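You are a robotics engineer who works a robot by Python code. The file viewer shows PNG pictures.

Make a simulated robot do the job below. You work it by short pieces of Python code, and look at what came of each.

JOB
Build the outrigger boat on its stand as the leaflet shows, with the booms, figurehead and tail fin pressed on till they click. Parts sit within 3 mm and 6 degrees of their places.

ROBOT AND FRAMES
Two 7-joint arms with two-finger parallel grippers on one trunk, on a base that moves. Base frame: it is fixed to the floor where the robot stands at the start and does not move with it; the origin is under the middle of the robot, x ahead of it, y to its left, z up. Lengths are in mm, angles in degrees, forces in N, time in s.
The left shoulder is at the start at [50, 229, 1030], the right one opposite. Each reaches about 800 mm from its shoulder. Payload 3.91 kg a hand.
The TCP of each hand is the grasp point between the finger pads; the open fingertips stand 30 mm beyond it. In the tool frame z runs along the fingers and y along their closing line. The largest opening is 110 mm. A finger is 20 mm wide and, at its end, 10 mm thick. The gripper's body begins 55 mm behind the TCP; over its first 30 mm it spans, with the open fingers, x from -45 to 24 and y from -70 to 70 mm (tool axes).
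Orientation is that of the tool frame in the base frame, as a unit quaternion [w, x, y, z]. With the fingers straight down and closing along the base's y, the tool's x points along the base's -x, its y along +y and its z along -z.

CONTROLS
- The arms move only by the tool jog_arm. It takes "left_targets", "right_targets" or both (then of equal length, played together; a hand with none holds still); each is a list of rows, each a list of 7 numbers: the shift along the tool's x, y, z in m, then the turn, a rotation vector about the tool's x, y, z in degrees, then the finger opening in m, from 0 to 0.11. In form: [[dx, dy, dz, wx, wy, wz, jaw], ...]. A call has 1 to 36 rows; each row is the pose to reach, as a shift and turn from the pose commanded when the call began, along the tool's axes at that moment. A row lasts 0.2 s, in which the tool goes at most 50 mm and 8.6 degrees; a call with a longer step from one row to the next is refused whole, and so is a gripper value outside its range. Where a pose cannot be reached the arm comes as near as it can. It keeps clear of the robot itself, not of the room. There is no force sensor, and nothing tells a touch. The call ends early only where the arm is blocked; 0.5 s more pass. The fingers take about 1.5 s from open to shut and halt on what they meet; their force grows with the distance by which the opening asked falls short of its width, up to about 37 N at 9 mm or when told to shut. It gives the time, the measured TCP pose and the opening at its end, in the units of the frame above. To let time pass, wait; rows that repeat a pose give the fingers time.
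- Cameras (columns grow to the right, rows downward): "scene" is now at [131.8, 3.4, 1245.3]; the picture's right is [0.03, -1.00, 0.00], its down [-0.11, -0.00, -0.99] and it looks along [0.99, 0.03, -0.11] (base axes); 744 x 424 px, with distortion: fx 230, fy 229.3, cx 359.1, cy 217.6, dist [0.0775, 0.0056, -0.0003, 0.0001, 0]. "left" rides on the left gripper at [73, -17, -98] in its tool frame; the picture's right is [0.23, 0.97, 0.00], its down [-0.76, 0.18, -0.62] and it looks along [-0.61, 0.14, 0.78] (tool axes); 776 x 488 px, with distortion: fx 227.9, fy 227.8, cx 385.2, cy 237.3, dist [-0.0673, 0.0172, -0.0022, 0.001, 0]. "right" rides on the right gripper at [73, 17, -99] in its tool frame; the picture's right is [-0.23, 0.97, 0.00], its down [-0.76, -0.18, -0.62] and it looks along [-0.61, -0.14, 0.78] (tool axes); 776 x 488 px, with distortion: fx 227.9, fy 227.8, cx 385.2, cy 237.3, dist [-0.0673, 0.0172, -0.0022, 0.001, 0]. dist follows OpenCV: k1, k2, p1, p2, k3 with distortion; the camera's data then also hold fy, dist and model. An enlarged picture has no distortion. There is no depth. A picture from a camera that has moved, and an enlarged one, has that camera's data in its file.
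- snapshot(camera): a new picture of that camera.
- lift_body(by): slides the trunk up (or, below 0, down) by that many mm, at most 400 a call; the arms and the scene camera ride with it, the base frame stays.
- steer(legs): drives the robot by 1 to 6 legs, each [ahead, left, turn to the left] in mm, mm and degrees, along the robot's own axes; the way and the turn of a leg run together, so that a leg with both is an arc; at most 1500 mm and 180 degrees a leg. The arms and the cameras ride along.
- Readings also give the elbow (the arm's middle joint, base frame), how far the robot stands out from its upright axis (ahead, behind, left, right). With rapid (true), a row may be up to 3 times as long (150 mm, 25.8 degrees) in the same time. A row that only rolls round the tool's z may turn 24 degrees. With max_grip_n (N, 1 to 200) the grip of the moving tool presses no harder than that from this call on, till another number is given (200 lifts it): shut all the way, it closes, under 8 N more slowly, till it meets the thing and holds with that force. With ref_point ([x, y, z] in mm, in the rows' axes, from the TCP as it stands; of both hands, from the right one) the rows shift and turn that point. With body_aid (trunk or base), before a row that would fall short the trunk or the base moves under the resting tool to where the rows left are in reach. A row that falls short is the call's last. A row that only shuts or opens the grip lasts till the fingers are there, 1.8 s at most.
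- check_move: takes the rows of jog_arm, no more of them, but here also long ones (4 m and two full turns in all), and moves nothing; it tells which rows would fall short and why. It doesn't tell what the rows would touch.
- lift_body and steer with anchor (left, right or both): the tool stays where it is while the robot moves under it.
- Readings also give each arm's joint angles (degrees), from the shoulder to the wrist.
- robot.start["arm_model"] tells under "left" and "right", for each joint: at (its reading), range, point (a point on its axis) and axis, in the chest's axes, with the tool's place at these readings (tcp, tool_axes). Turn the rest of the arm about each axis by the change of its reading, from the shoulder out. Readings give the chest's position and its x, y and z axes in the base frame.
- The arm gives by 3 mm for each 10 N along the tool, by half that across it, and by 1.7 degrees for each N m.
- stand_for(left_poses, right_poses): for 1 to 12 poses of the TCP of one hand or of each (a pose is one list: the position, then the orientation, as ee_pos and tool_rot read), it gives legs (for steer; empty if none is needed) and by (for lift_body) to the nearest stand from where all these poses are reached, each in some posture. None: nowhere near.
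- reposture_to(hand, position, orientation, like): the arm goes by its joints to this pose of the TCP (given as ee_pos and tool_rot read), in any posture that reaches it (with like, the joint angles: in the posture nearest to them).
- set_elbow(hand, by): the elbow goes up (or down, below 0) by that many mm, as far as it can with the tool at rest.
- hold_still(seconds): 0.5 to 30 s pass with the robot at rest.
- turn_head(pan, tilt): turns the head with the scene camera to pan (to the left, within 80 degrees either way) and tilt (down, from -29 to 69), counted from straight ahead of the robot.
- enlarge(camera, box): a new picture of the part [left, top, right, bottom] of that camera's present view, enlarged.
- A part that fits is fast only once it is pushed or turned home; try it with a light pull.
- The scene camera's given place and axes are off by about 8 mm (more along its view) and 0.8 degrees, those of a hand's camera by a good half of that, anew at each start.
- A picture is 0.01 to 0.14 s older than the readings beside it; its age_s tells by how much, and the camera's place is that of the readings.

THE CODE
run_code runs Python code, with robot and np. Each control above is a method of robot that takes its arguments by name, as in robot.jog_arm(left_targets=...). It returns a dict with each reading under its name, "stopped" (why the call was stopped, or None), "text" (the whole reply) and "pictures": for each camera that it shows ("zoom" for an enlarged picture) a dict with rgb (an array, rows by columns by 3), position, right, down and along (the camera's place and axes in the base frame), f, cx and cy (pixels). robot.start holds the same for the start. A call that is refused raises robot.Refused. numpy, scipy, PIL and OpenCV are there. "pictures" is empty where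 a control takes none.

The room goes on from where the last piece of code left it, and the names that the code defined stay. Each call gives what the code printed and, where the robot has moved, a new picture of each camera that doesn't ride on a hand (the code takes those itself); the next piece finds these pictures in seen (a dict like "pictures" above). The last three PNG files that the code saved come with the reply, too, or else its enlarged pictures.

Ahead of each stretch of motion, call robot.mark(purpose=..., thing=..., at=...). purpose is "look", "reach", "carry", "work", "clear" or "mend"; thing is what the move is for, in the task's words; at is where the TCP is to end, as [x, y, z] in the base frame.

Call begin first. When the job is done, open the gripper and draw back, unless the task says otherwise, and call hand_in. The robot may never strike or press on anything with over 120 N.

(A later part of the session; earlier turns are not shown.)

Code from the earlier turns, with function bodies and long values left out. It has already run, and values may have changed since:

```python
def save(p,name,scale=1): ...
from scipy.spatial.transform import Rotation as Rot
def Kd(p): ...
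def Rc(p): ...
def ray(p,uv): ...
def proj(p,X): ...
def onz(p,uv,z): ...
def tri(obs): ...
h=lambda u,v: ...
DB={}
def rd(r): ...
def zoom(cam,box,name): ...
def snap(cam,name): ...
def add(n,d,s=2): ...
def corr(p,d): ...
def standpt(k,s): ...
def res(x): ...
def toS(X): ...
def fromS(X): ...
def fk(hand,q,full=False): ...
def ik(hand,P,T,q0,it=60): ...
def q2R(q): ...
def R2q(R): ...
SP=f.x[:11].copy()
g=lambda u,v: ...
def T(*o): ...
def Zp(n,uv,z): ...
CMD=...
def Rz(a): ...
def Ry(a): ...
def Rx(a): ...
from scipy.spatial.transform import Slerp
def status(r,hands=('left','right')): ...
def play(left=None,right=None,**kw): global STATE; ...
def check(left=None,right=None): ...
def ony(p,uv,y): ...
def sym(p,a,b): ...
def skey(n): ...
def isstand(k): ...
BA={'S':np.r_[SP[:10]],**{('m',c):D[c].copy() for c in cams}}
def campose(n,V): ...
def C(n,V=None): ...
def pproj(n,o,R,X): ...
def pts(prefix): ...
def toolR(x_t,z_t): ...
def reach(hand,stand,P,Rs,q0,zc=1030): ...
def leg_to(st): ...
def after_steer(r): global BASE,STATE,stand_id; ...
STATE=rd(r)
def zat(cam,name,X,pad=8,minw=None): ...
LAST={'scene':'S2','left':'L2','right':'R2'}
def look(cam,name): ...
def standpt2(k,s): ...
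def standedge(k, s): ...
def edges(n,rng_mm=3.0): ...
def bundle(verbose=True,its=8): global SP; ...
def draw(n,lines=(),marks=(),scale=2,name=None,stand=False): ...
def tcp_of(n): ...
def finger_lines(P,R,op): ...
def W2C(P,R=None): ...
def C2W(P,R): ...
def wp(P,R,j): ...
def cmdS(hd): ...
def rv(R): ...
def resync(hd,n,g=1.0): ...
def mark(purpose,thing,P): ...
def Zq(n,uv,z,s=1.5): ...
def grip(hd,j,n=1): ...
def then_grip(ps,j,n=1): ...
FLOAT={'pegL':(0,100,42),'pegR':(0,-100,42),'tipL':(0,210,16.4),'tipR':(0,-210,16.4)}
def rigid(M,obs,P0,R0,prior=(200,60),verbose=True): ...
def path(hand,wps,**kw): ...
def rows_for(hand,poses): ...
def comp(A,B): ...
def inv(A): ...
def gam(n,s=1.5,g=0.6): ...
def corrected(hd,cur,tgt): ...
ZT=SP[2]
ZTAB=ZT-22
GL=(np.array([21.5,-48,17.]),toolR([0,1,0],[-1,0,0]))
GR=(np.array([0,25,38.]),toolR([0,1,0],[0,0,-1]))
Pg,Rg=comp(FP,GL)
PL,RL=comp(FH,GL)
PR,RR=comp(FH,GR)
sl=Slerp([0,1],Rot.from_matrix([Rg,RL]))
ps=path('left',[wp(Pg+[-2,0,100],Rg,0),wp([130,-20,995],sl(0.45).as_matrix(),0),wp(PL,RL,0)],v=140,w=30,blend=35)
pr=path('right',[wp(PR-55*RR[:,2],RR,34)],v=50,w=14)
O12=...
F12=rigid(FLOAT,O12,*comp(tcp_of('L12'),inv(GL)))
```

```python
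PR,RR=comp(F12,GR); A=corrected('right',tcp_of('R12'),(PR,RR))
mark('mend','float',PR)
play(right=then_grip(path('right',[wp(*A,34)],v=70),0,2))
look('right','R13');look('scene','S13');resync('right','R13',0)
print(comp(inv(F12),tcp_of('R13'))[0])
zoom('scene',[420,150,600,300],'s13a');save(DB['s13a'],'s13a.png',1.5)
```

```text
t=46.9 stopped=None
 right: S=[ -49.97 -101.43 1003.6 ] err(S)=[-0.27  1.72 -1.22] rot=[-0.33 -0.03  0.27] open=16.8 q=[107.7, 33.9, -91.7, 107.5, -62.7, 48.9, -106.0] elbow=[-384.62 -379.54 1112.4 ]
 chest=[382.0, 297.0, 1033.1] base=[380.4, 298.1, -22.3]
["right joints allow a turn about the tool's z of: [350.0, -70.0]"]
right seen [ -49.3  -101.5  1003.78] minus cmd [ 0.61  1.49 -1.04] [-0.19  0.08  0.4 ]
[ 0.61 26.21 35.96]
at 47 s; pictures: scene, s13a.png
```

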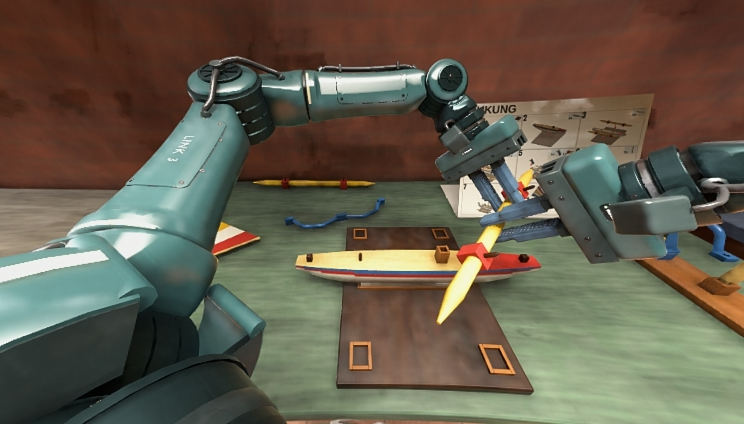

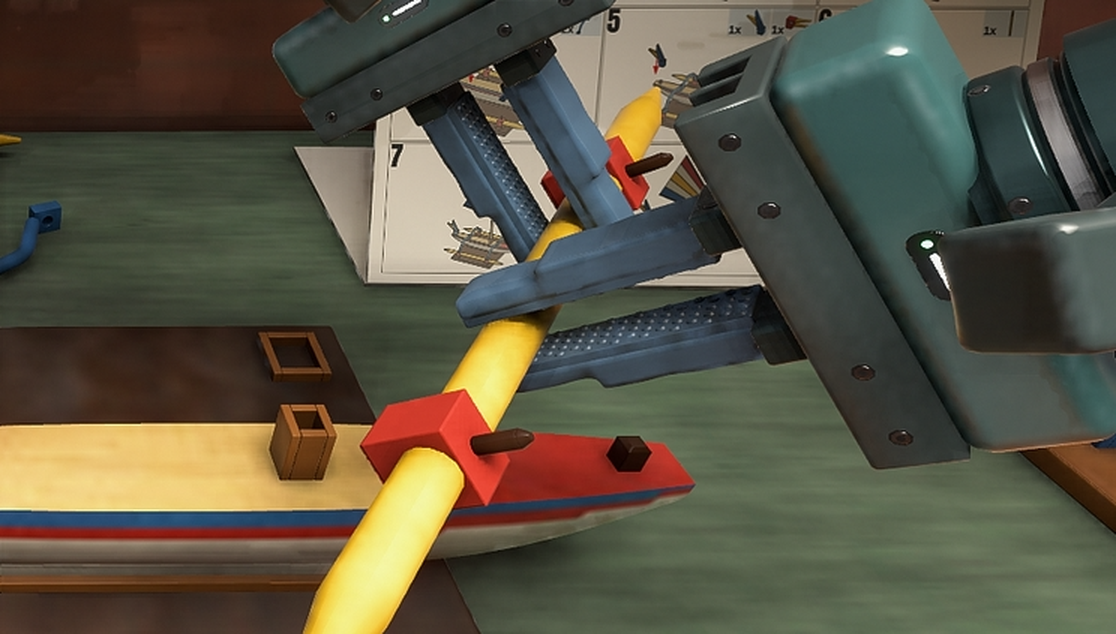

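```python
GR1=comp(inv(F12),tcp_of('R13')); GR1=(np.array([0,GR1[0][1],GR1[0][2]]),GR[1])
a,b=toS(BA['f2.pegL']),toS(BA['f2.pegR']); print(a,b); y2=np.degrees(np.arctan2(-(a-b)[0],(a-b)[1]))
F2=(np.r_[((a+b)/2)[:2],ZTAB],Rz(y2))
al=np.radians(20); d2=np.array([np.sin(al),0,-np.cos(al)]); G2=(np.array([0,0,17])-(30-6.5)*d2,toolR([0,1,0],d2))
P2,R2=comp(F2,G2); print(P2)
PN,RN=comp((np.array([-140,0,ZT+8]),np.eye(3)),GR1)
Pc,Rc0=cmdS('left'); Pr,Rr=cmdS('right')
mark('clear','float',Pc-50*Rc0[:,2]); play(left=grip('left',32))
sl=Slerp([0,1],Rot.from_matrix([Rc0,R2])); sr=Slerp([0,1],Rot.from_matrix([Rr,RN]))
pl=path('left',[wp(Pc-55*Rc0[:,2],Rc0,32),wp([230,110,1000],sl(0.65).as_matrix(),32),wp(P2-50*d2,R2,32)],blend=30,v=170)
pr=[tuple(CMD['right'])]*3+path('right',[wp([-125,10,950],sr(0.88).as_matrix(),0),wp(PN+[0,0,25],RN,0),wp(PN,RN,0)],v=130,w=28,blend=25)
print(len(pl),len(pr))
if check(left=pl,right=pr):
    mark('carry','float',PN-[0,0,14]); play(left=pl,right=pr)
    look('left','L14');look('scene','S14');look('right','R14')
    save(DB['R14'],'R14.png',1.5);save(DB['L14'],'L14.png',1.5)
```

```text
[414.97 355.99 844.08] [410.88 156.81 844.05]
[404.89 256.57 839.88]
t=47.5 stopped=None
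 left: S=[  26.67 -126.78 1005.6 ] err(S)=[-0.3   2.54  0.4 ] rot=[ 0.18 -0.07  0.22] open=31.4 q=[112.8, 36.8, -104.1, 86.8, 143.4, -61.8, 34.6] elbow=[  59.05  272.76 1128.  ]
 chest=[382.0, 297.0, 1033.1] base=[380.4, 298.1, -22.3]
["left joints allow a turn about the tool's z of: [220.0, -150.0]"]
19 19
19 rows: every row is in reach
t=51.9 stopped=None
 left: S=[386.63 254.98 887.6 ] err(S)=[-1.72 -1.01  0.73] rot=[-0.17  0.16  0.14] open=31.4 q=[105.6, 59.6, -111.1, 54.7, 91.2, -71.0, -60.5] elbow=[  48.71  385.6  1068.6 ]
 right: S=[-140.97   25.26  867.8 ] err(S)=[-1.32 -0.87  1.04] rot=[ 0.07  0.09 -0.06] open=16.8 q=[127.8, -6.7, -111.6, 109.9, -57.4, 57.0, -26.2] elbow=[-269.68 -201.05 1214.6 ]
 chest=[381.3, 295.9, 1030.6] base=[380.4, 298.1, -22.3]
["left joints allow a turn about the tool's z of: [110.0, -230.0]", "right joints allow a turn about the tool's z of: [150.0, -150.0]"]
at 52 s; pictures: scene, R14.png, L14.png
```

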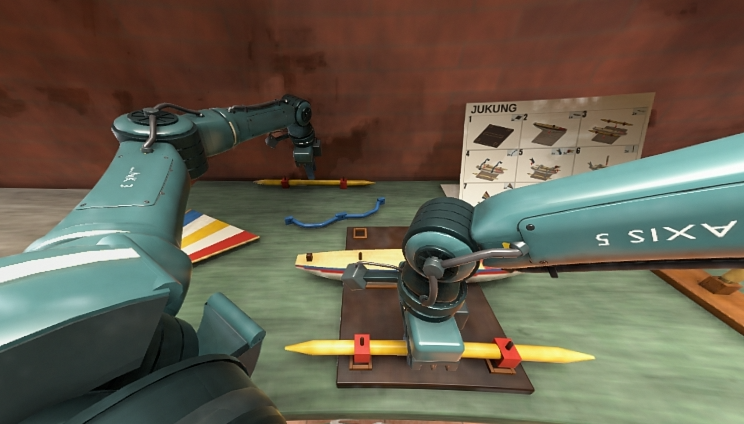

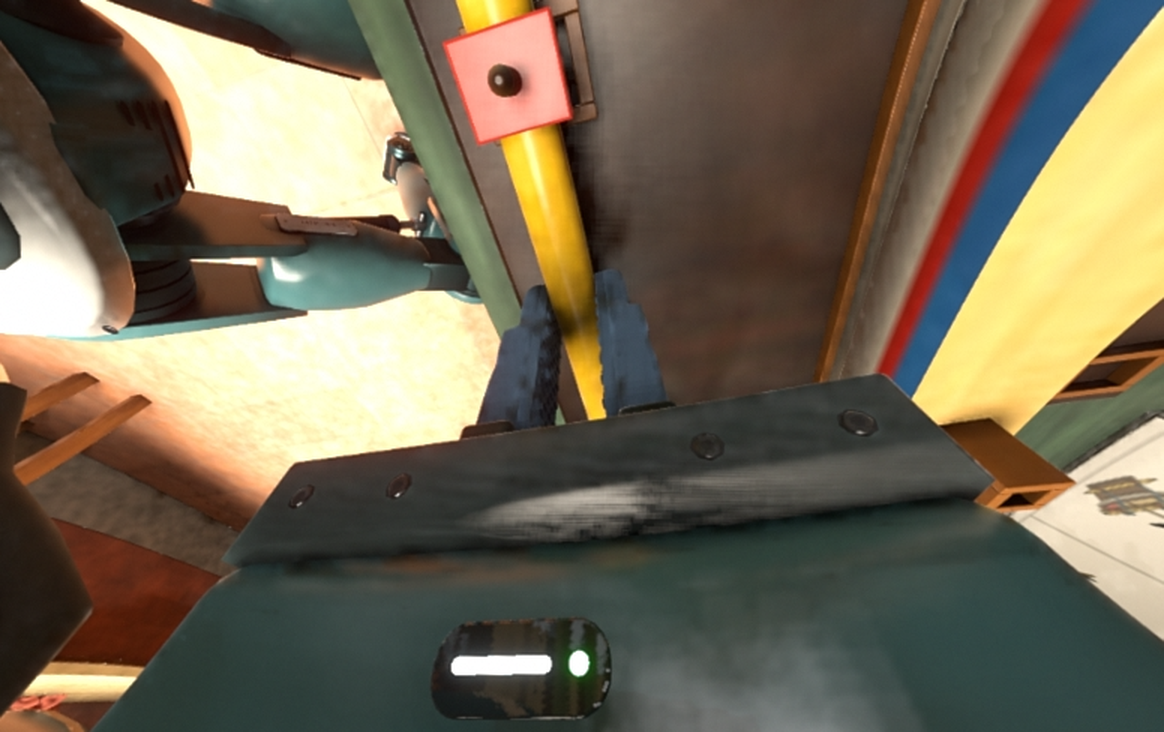

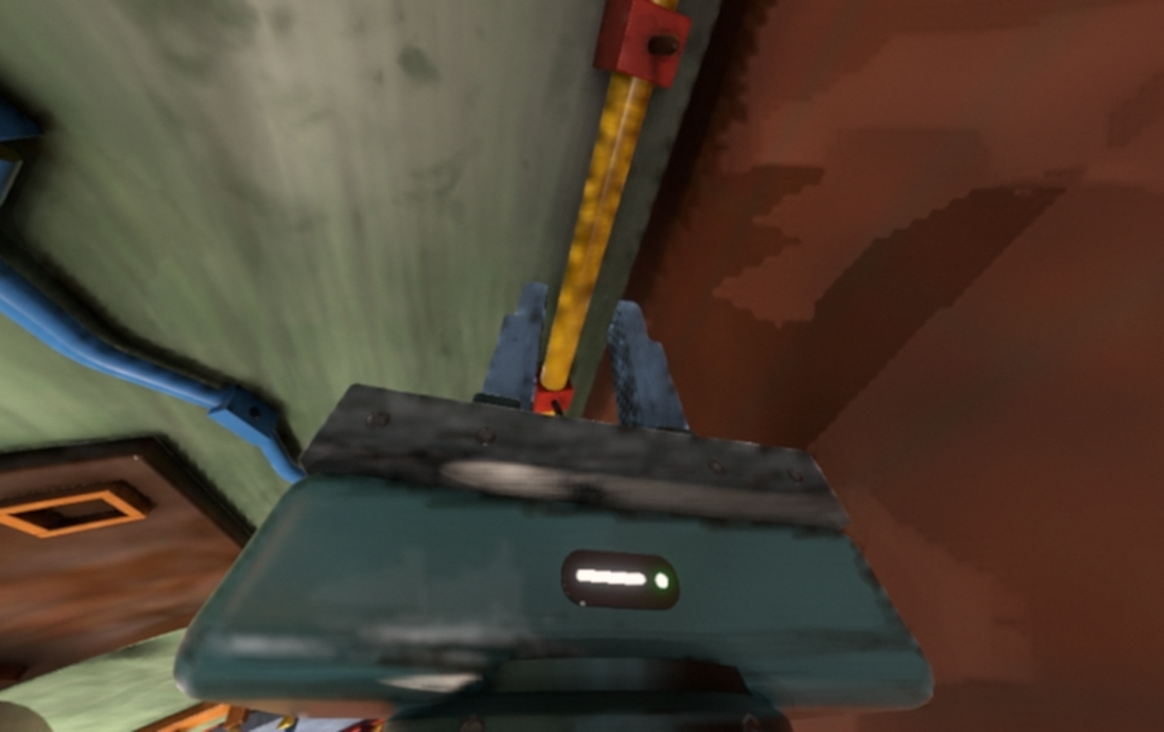

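```python
zat('scene','s14a',[[-160,100,822],[-125,100,850]],minw=100);zat('scene','s14b',[[-160,-100,822],[-125,-100,850]],minw=100);zat('scene','s14c',[[160,100,822],[-25,100,822]])
zoom('right',[270,0,440,107],'r14a')
print([edges(n) for n in['s14a','s14b','s14c','r14a']])
save(DB['s14a'],'s14a.png',1.5);save(DB['s14b'],'s14b.png',1.5);save(DB['r14a'],'r14a.png',1.5)
```

```text
[1, 2, 5, 1]
at 52 s; pictures: s14a.png, s14b.png, r14a.png
```

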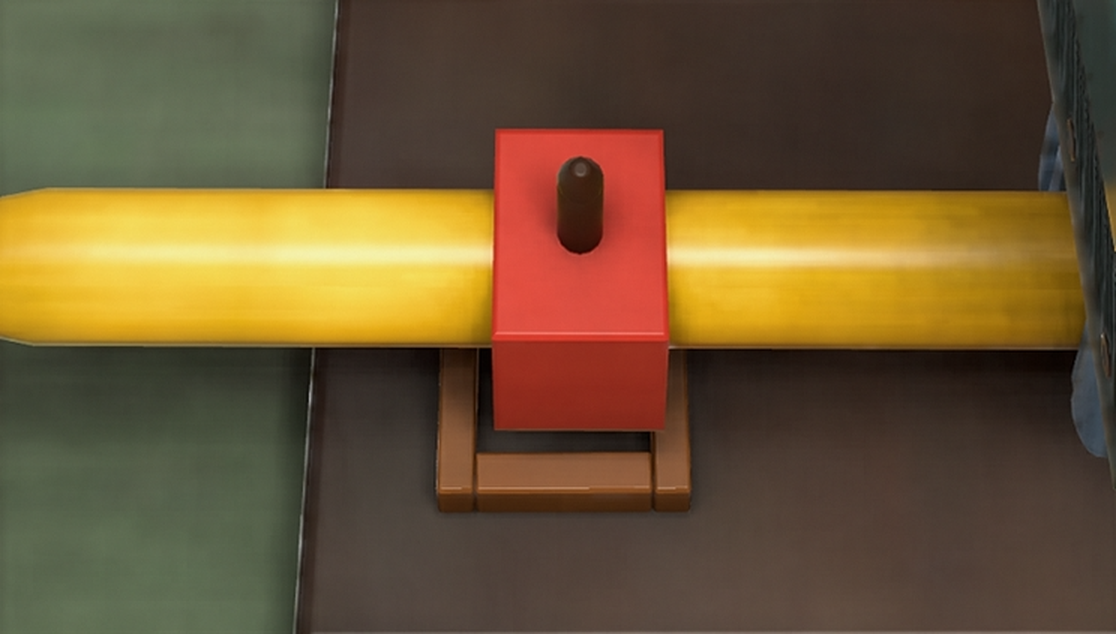

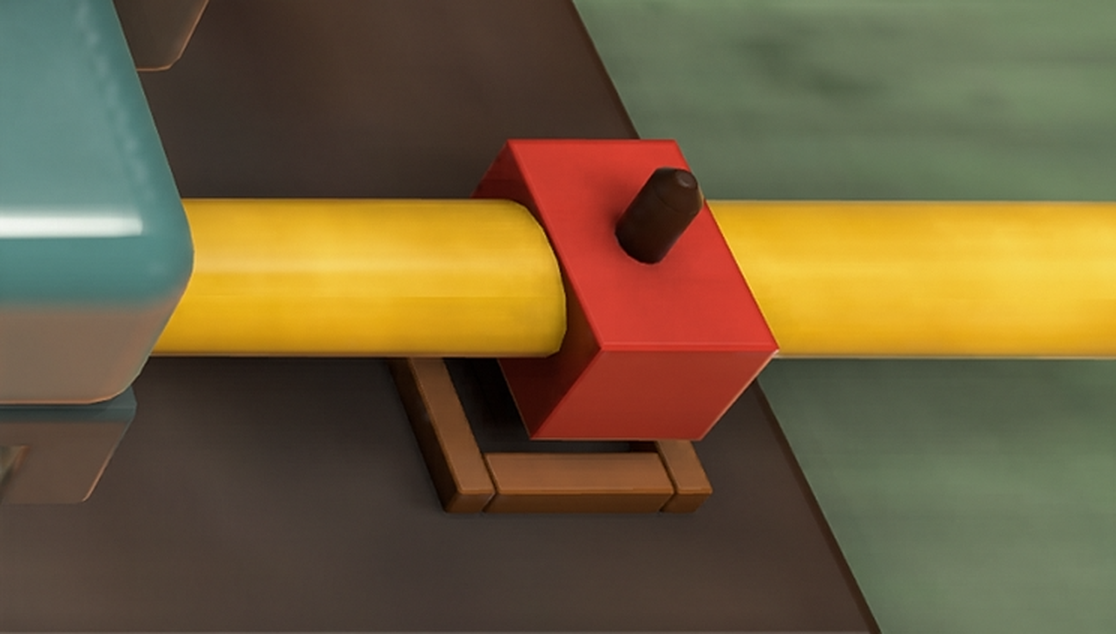

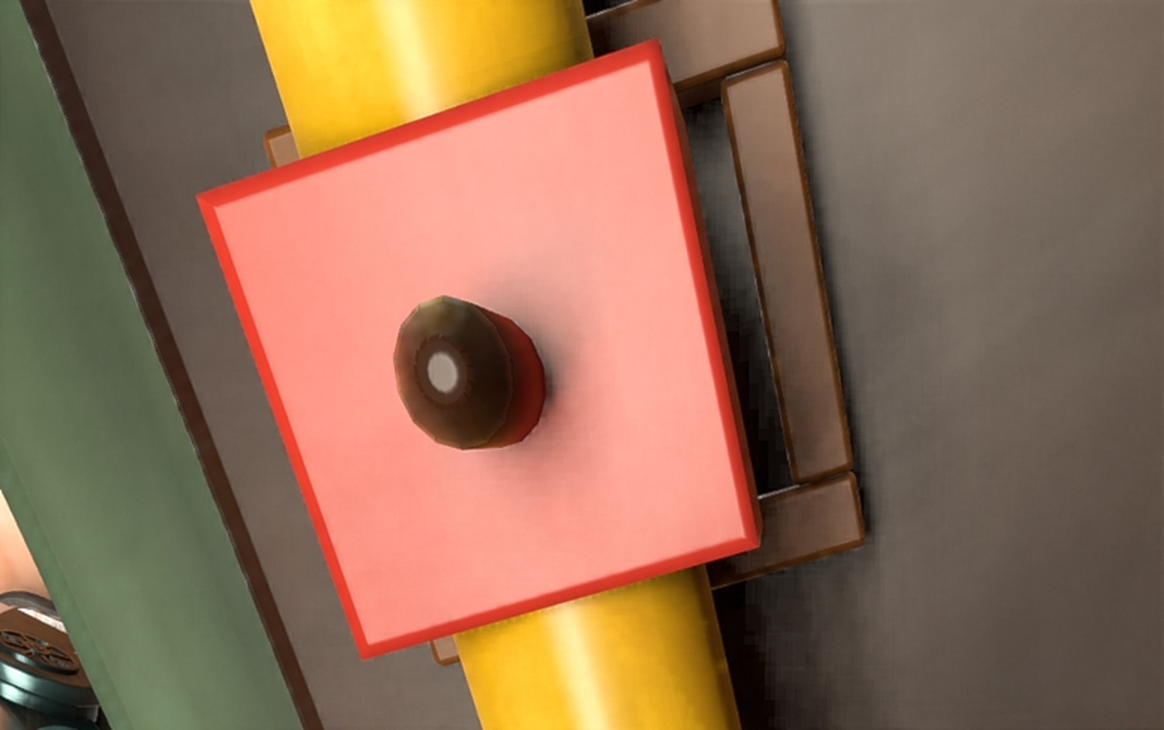

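```python
add('s14a',{'NL.nl':(436,491),'NL.nr':(692,491)},1.5);add('s14b',{'NR.nl':(458,493),'NR.nr':(713,493)},1.5);add('r14a',{'NL.fr':(866,544),'NL.nr':(438,666),'NL.nl':(262,131)},1.5)
import io,contextlib
def qb():
    with contextlib.redirect_stdout(io.StringIO()) as s: bundle(0)
    L=s.getvalue().split('\n'); old=set(globals().setdefault('_oldbad',[])); print(L[0][:80])
    for l in L[1:]:
        if l and l.split()[1] not in old: print(l); _oldbad.append(l.split()[1])
    global ZT,ZTAB; ZT=SP[2]; ZTAB=ZT-22
_oldbad=['l0a','l1a','s0b','r0b','r5b','s12a']; qb()
O14=[('s14a',1.5,{'pegL':(581,168),'Lt_fl':(496,129),'Lt_fr':(664,130),'Lt_nl':(492,337),'Lt_nr':(669,338)}),('s14b',1.5,{'pegR':(684,180),'Rt_fl':(508,139),'Rt_fr':(675,140),'Rt_nl':(601,350),'Rt_nr':(779,351)}),
 ('r14a',1.5,{'pegL':(443,372),'Lt_nl':(196,196),'Lt_fl':(658,39),'Lt_fr':(758,548),'Lt_nr':(362,660)})]
T14=tcp_of('R14'); E=comp(T14,inv(GR1)); print('expected',E[0],rv(E[1]))
F14=rigid(FLOAT,O14,*E)
for k in['Lb_nl','Lb_fr','Rb_nl','Rb_fr']: print(k,F14[1]@FLOAT[k]+F14[0])
print('bottom corners seen',[Zq('s14a',uv,F14[0][2]+1) for uv in[(495,430),(665,430)]],[Zq('s14b',uv,F14[0][2]+1) for uv in[(530,440),(701,441)]])
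resync('right','R14',0);resync('left','L14',0)
```

```text
med res 0.24 stand [806.13 278.94 822.86  13.21 139.92  99.82  37.1   33.11  43.
expected [-141.83   -1.72  832.17] [-0.01  0.13  0.11]
P [-142.26   -2.13  831.57] yaw,pitch(u),roll(v) [-0.18  0.38  0.53] sd [0.09 0.03 0.08 0.05 0.17 0.02] med 1.1 [(('r14a', 'pegL'), 2.7)]
Lb_nl [-154.92  108.9   832.41]
Lb_fr [-128.98   86.82  832.03]
Rb_nl [-155.53  -91.09  831.1 ]
Rb_fr [-129.6  -113.17  830.72]
bottom corners seen [array([-154.79,  108.63,  832.57]), array([-154.83,   86.66,  832.57])] [array([-155.93,  -90.41,  832.57]), array([-156.09, -112.38,  832.57])]
right seen [-141.8    24.5   868.13] minus cmd [-1.56 -1.52  1.37] [-0.01  0.13  0.12]
left seen [385.36 255.54 887.24] minus cmd [-2.25 -0.69  0.38] [-0.13  0.29  0.11]
at 52 s; pictures: none, as the robot has not moved
```

```python
def eul(R): return Rot.from_matrix(R).as_euler('ZXY',degrees=True)
cnt_=[100]
def now(hd):
    cnt_[0]+=1; n=f'{hd[0].upper()}{cnt_[0]}'; look(hd,n); return tcp_of(n)
def part_now(hd,G):
    X=comp(now(hd),inv(G)); print('part at',X[0],'yaw,pitch,roll',eul(X[1])); return X
GR1=comp(inv(F14),T14)
A=corrected('right',F14,(np.array([-140,0,ZT+2.5]),np.eye(3)))
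play(right=path('right',[wp(*A,0)],v=15)); F15=part_now('right',GR1)
look('scene','S15');zat('scene','s15a',[[-160,110,822],[-125,-110,850]]);save(DB['s15a'],'s15a.png',2)
```

```text
t=53.0 stopped=None
 right: S=[-138.61   27.96  861.4 ] err(S)=[-0.83 -0.29  1.02] rot=[-0.11  0.15 -0.07] open=16.8 q=[127.6, -8.0, -112.1, 109.5, -58.2, 56.3, -25.3] elbow=[-263.64 -193.22 1211.4 ]
 chest=[381.3, 295.9, 1030.6] base=[380.4, 298.1, -22.3]
["right joints allow a turn about the tool's z of: [140.0, -150.0]"]
part at [-139.58    2.56  825.37] yaw,pitch,roll [-0.18  0.02  0.07]
at 53 s; pictures: scene, s15a.png
```

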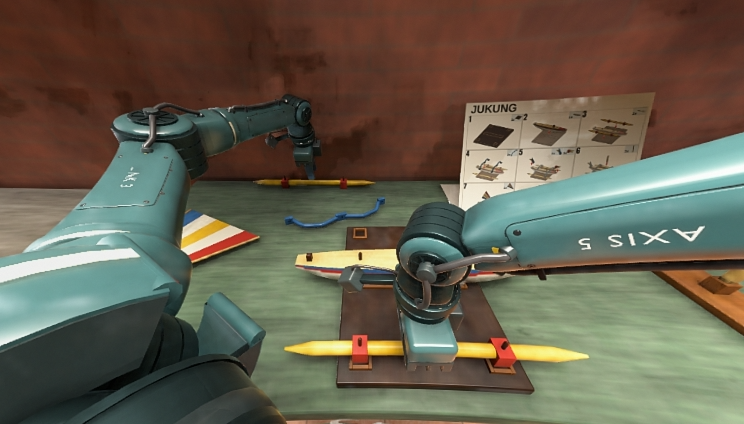

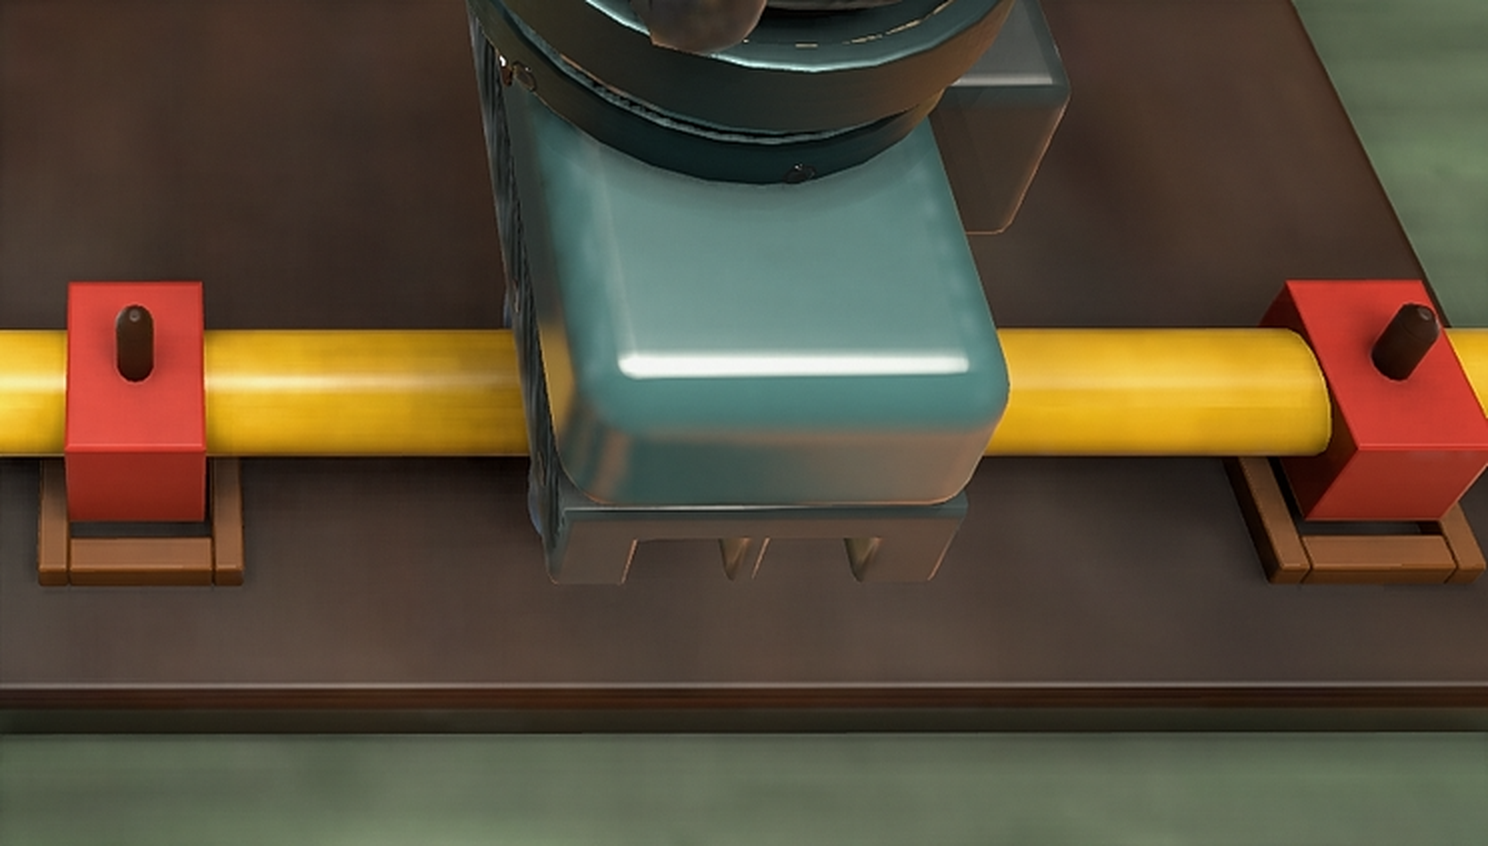

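```python
add('s15a',{'NL.nl':(38,569),'NL.nr':(244,569),'NR.nl':(1279,569),'NR.nr':(1486,568)}); edges('s15a'); qb()
O15=[('s15a',2,{'pegL':(135,316),'Lt_fl':(69,282),'Lt_fr':(203,282),'Lt_nl':(65,449),'Lt_nr':(206,449),'pegR':(1424,314),'Rt_fl':(1288,281),'Rt_fr':(1420,281),'Rt_nl':(1359,448)})]
def rigid2(M,obs,P0,R0,sp,sr):
    return rigid(M,obs,P0,R0,prior=(np.array(sp,float),np.array(sr,float)))
F15=rigid2(FLOAT,O15,F15[0],F15[1],[2,2,.6],[.2,.2,.5])
```

```text
med res 0.25 stand [806.15 278.94 822.83  13.2  139.93  99.82  37.12  33.11  43.
P [-139.58    0.33  825.45] yaw,pitch(u),roll(v) [-0.16 -0.11  0.06] sd [0.19 0.12 0.35 0.17 0.18 0.09] med 0.49 []
at 53 s; pictures: none, as the robot has not moved
```

```python
A=corrected('right',F15,(np.array([-139.9,-0.1,ZT-6.6]),Rz(-0.04)))
play(right=path('right',[wp(*A,0)],v=15))
look('scene','S16');zat('scene','s16a',[[-160,112,822],[-125,-118,850]]);save(DB['s16a'],'s16a.png',2)
X=part_now('right',GR1)
```

```text
t=54.5 stopped=None
 right: S=[-140.25   27.62  854.9 ] err(S)=[-2.04 -0.14  3.69] rot=[ 0.11  0.06 -0.19] open=16.8 q=[126.9, -8.5, -113.0, 109.7, -59.4, 55.1, -24.7] elbow=[-264.62 -193.82 1205.1 ]
 chest=[380.9, 295.9, 1030.7] base=[380.4, 298.1, -22.3]
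["right joints allow a turn about the tool's z of: [120.0, -150.0]"]
part at [-139.83    1.66  816.93] yaw,pitch,roll [-0.07  0.19 -0.05]
at 55 s; pictures: scene, s16a.png
```

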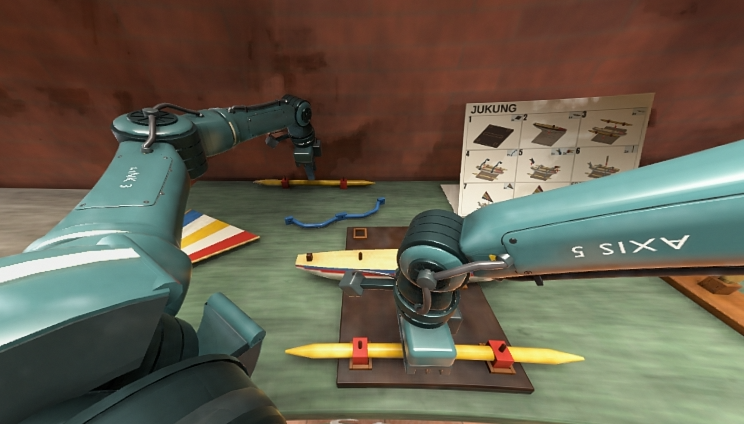

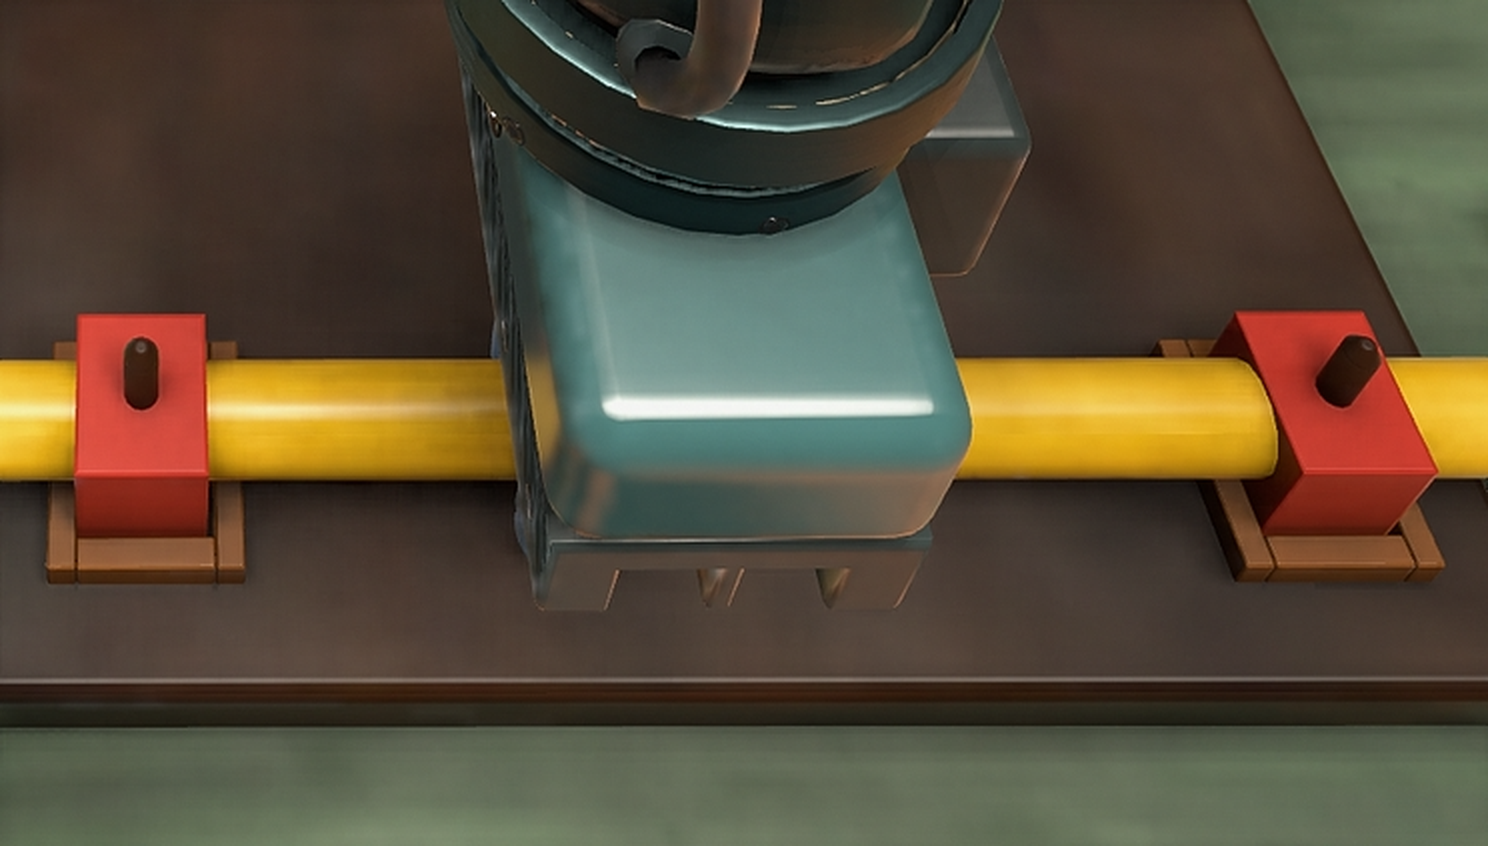

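```python
add('s16a',{'NL.nl':(46,568),'NL.nr':(246,568),'NR.nl':(1243,566),'NR.nr':(1446,566),'NL.fl':(56,342),'NL.fr':(236,341),'NR.fl':(1160,340)}); qb()
F16=rigid2(FLOAT,[('s16a',2,{'pegL':(141,347),'Lt_fl':(79,315),'Lt_fr':(205,314),'Lt_nl':(75,474),'Lt_nr':(208,474),'pegR':(1367,344),'Rt_fl':(1238,312),'Rt_fr':(1364,312),'Rt_nl':(1304,472),'Rt_nr':(1438,472)})],X[0],X[1],[2,2,3],[.3,.3,.5]); print('floor',ZT-6)
G2=(np.array([0,24,17])-(30-6.5)*d2,toolR([0,1,0],d2)); P2,R2=comp(F2,G2)
Pr,Rr=cmdS('right'); RU=toolR([-1,0,0],[0,0,-1])
if F16[0][2]<ZT-4:
    mark('clear','float',Pr+[0,0,60]); play(right=grip('right',32))
    pr=path('right',[wp(Pr+[0,0,70],Rr,32),wp([-90,-150,1000],Rz(40)@Rr,32),wp([-40,-300,1050],Rz(5)@RU,32)],blend=35,v=190)
    pl=path('left',[wp(P2+[0.8,0.3,0.3]-22*d2,R2,28),wp(P2+[0.8,0.3,0.3],R2,28)],v=40,blend=10)
    if check(left=pl,right=pr):
        mark('reach','float',P2); play(left=pl,right=pr)
        P,R=now('left'); print('in float frame',comp(inv(F2),(P,R))[0],G2[0])
        look('right','R17');save(DB['R17'],'R17.png',1.2);save(DB[LAST['left']],'L17.png',1.2)
```

```text
med res 0.26 stand [806.13 278.93 822.84  13.2  139.92  99.82  37.1   33.11  43.
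P [-139.37    0.36  817.18] yaw,pitch(u),roll(v) [-0.08 -0.17 -0.01] sd [0.27 0.17 0.51 0.26 0.25 0.12] med 0.53 []
floor 816.8374843214082
t=55.1 stopped=None
 right: S=[-139.03   26.63  850.5 ] err(S)=[-0.83 -1.14 -0.71] rot=[ 0.02  0.13 -0.19] open=31.4 q=[126.8, -8.7, -113.4, 109.8, -59.7, 54.7, -24.5] elbow=[-258.79 -190.97 1206.9 ]
 chest=[381.3, 295.9, 1030.5] base=[380.4, 298.1, -22.3]
["right joints allow a turn about the tool's z of: [120.0, -150.0]"]
17 rows: right hand would fall short: row 17 (row 17: joint 6, 7 at its end (1 is at the shoulder); short by 4.0 mm and 1.0 degrees; another posture of the arm reaches the last pose; with body_aid the robot looks for a place from which the rows are in reach)
at 55 s; pictures: scene
```

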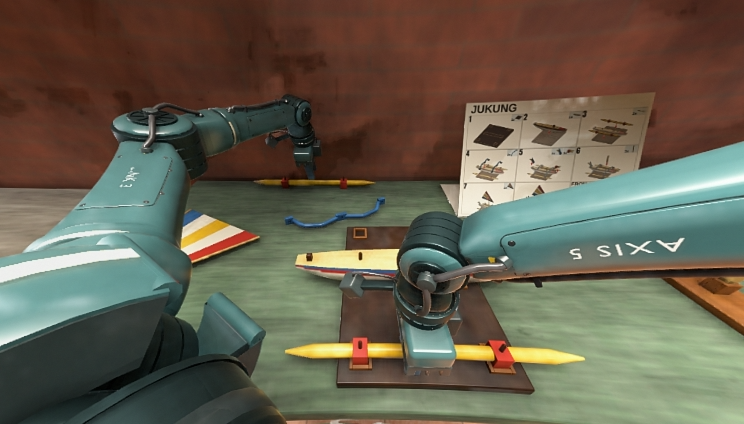

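```python
RF=toolR([1,0,0],[0,0,-1])
pr=path('right',[wp(Pr+[0,0,70],Rr,32),wp([-100,-130,990],Rz(-40)@Rr,32),wp([-20,-270,1020],Rz(10)@RF,32)],blend=35,v=190)
if check(left=pl,right=pr):
    mark('reach','float',P2); play(left=pl,right=pr)
    P,R=now('left'); print('in float frame',comp(inv(F2),(P,R))[0],G2[0])
    look('right','R17');save(DB['R17'],'R17.png',1.2);save(DB[LAST['left']],'L17.png',1.2)
```

```text
15 rows: every row is in reach
t=58.6 stopped=None
 left: S=[408.15 281.49 841.6 ] err(S)=[1.1  1.3  1.42] rot=[-0.17  0.16  0.12] open=28.3 q=[98.1, 57.7, -110.6, 45.0, 95.5, -64.9, -67.8] elbow=[  55.24  372.19 1047.7 ]
 right: S=[ -23.03 -271.86 1023.2 ] err(S)=[-3.35 -1.61  3.2 ] rot=[-0.16  0.2   0.04] open=31.4 q=[128.6, 10.4, -125.8, 63.4, -44.5, 87.0, -6.1] elbow=[-324.29 -277.09 1215.2 ]
 chest=[380.4, 296.3, 1031.2] base=[380.4, 298.1, -22.3]
["left joints allow a turn about the tool's z of: [100.0, -240.0]", "right joints allow a turn about the tool's z of: [180.0, -170.0]"]
in float frame [-7.51 25.28 42.61] [-8.04 24.   39.08]
at 59 s; pictures: scene, R17.png, L17.png
```

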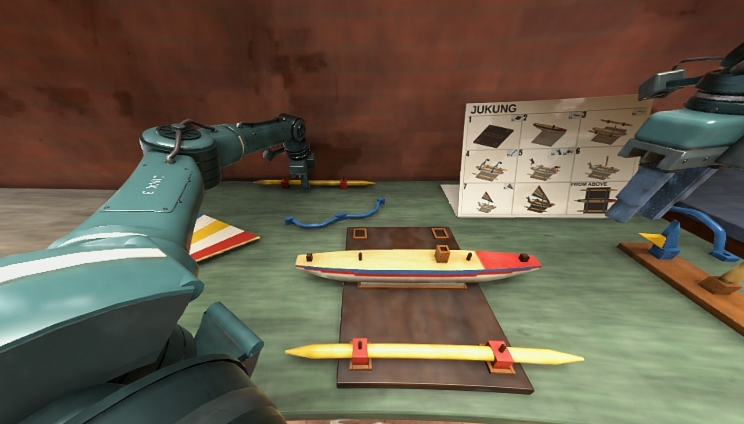

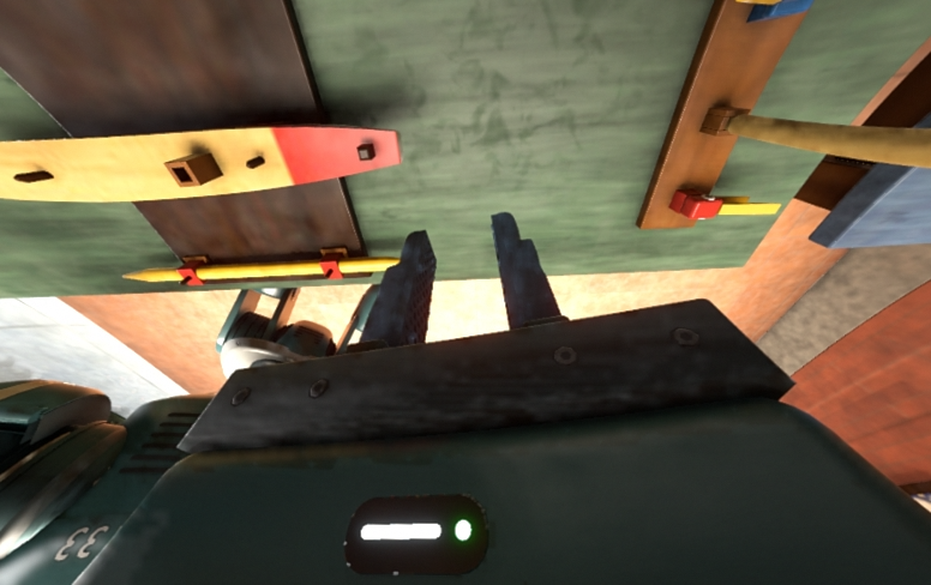

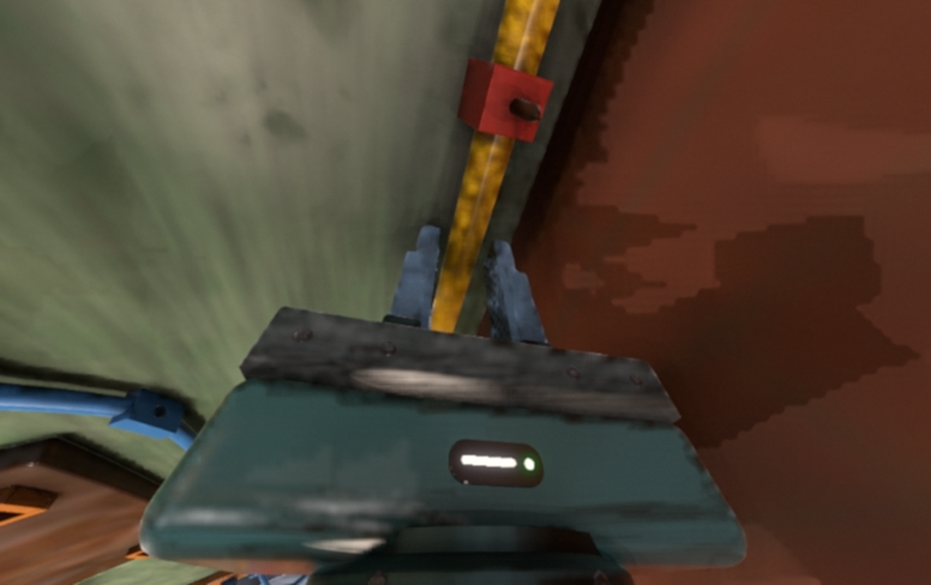

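```python
zoom('left',[345,30,505,130],'l17a');save(DB['l17a'],'l17a.png',1.5)
zoom('right',[520,60,700,200],'r17a');save(DB['r17a'],'r17a.png',1.5)
zoom('right',[100,90,340,250],'r17b');save(DB['r17b'],'r17b.png',1.5);print(edges('r17b'))
```

```text
2
at 59 s; pictures: l17a.png, r17a.png, r17b.png
```

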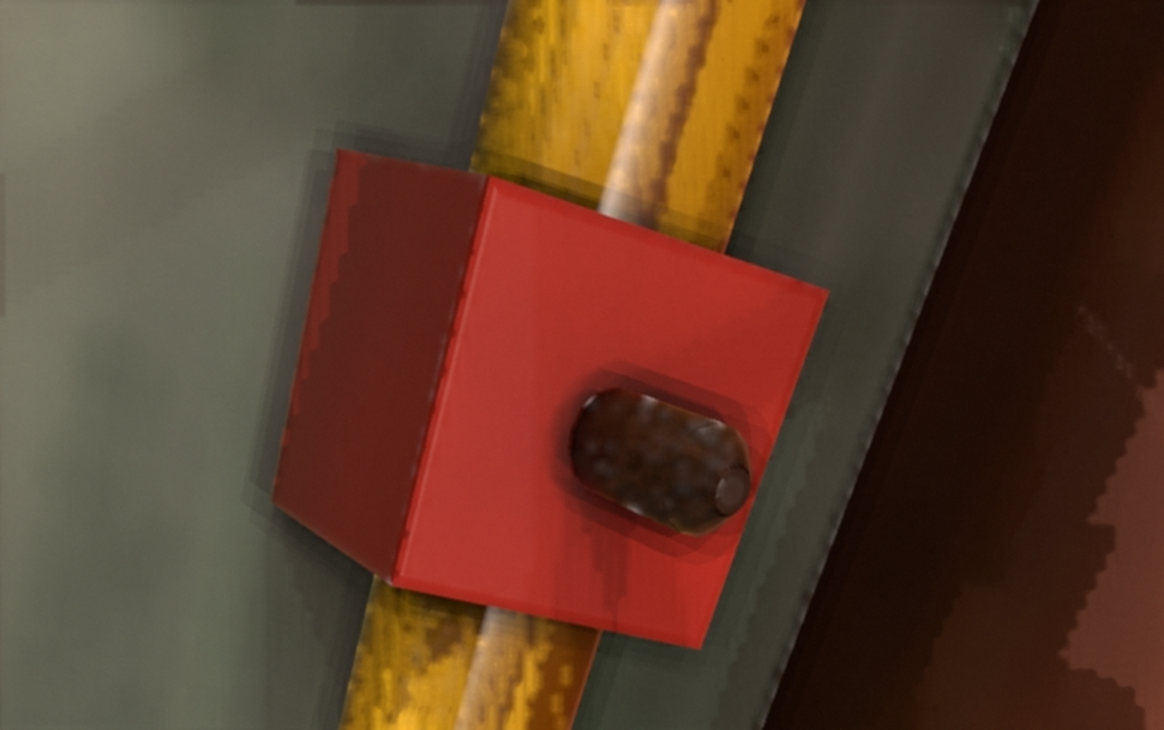

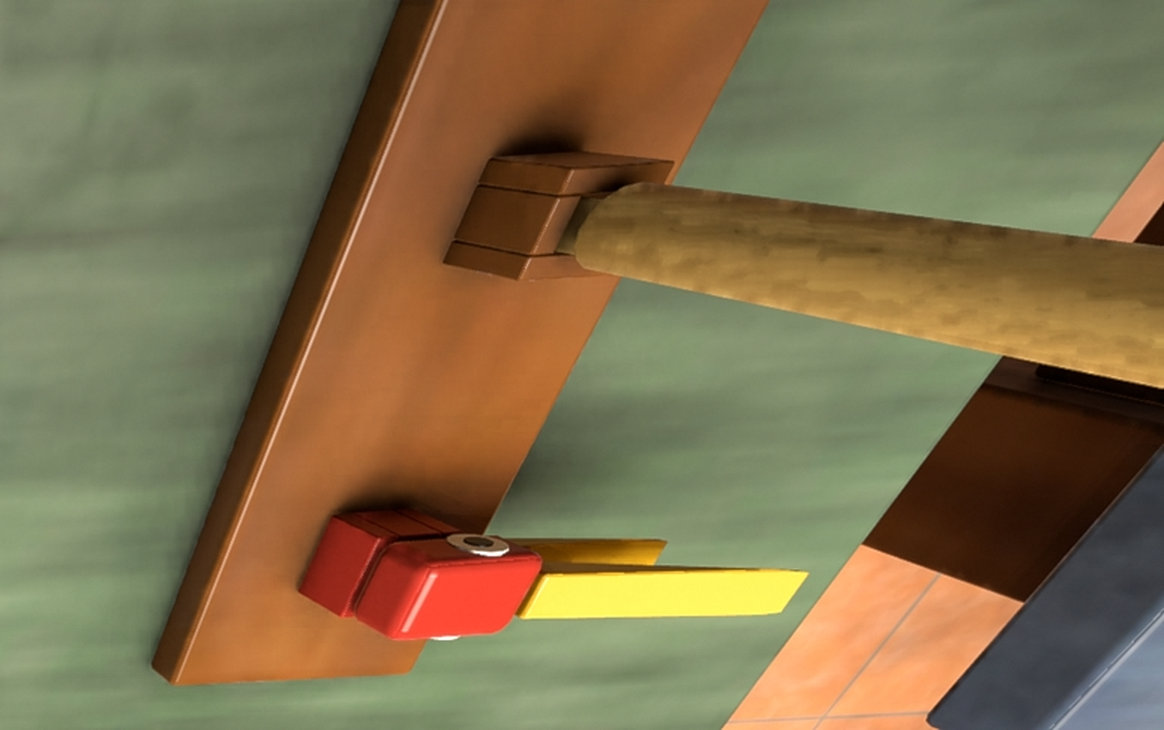

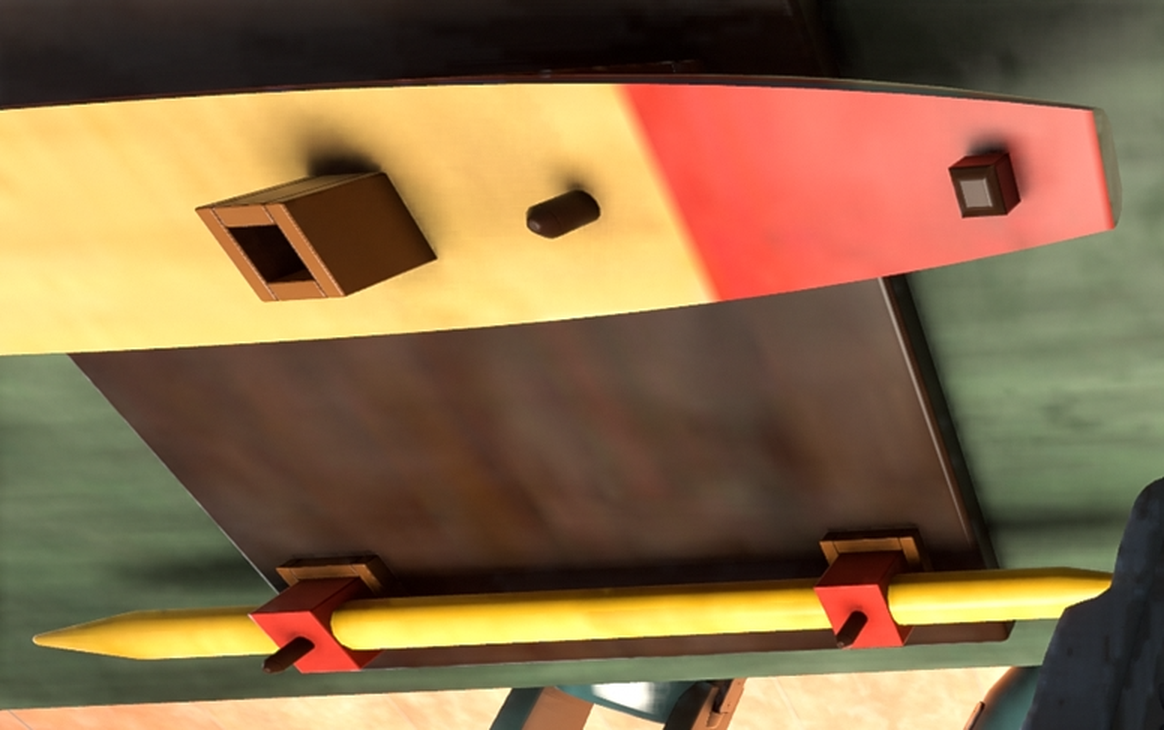

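```python
X=rigid2(FLOAT,[('l17a',1.5,{'Lt_nl':(487,176),'Lt_fl':(830,291),'Lt_fr':(702,650),'Lt_nr':(391,584),'pegL':(731,490)})],*F2,[5,5,5],[.1,.1,.1])
Gn=comp(inv(X),tcp_of('l17a')); print('hand in float frame',Gn[0],'wanted',G2[0])
dP=X[1]@((G2[0]-Gn[0])*[1,0,1]); Pc,Rc0=cmdS('left'); print(dP)
play(left=then_grip(path('left',[wp(Pc+dP+0.5*d2,Rc0,28)],v=30),0,2))
G2n=(np.array([G2[0][0],Gn[0][1],G2[0][2]]),G2[1])
PF,RFl=comp((np.array([140,0,ZT+8]),np.eye(3)),G2n)
Pc,Rc0=cmdS('left')
ps=path('left',[wp(Pc+[-8,0,70],Rc0,0),wp(PF+[10,10,50],RFl,0),wp(PF,RFl,0)],v=160,blend=30)
if 15<STATE['left_opening']<20 and check(left=ps):
    mark('carry','float',PF-[0,0,14]); play(left=ps)
    look('left','L18');look('scene','S18');save(DB['L18'],'L18.png',1.2)
    zat('scene','s18a',[[125,118,822],[155,-118,870]]);save(DB['s18a'],'s18a.png',2)
```

```text
P [413.87 255.83 803.53] yaw,pitch(u),roll(v) [-1.13 -0.05 -0.15] sd [0.21 0.06 0.3  0.1  0.13 0.08] med 1.17 []
hand in float frame [-8.33 25.8  39.93] wanted [-8.04 24.   39.08]
[ 0.3  -0.01 -0.84]
t=59.4 stopped=None
 left: S=[407.67 280.78 841.9 ] err(S)=[0.15 0.6  3.03] rot=[-0.08  0.09  0.14] open=16.4 q=[97.8, 57.4, -110.5, 44.5, 95.6, -64.7, -68.0] elbow=[  56.32  371.12 1050.5 ]
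 chest=[380.4, 296.2, 1031.3] base=[380.4, 298.1, -22.3]
["left joints allow a turn about the tool's z of: [100.0, -240.0]"]
17 rows: every row is in reach
t=63.2 stopped=None
 left: S=[134.68  24.76 869.3 ] err(S)=[ 2.11 -0.64 -0.62] rot=[-0.22  0.14  0.17] open=16.4 q=[111.0, 46.4, -113.7, 107.4, 81.2, -79.4, 6.3] elbow=[  62.42  321.82 1109.  ]
 chest=[381.4, 295.8, 1032.6] base=[380.4, 298.1, -22.3]
["left joints allow a turn about the tool's z of: [180.0, -170.0]"]
at 63 s; pictures: scene, L18.png, s18a.png
```

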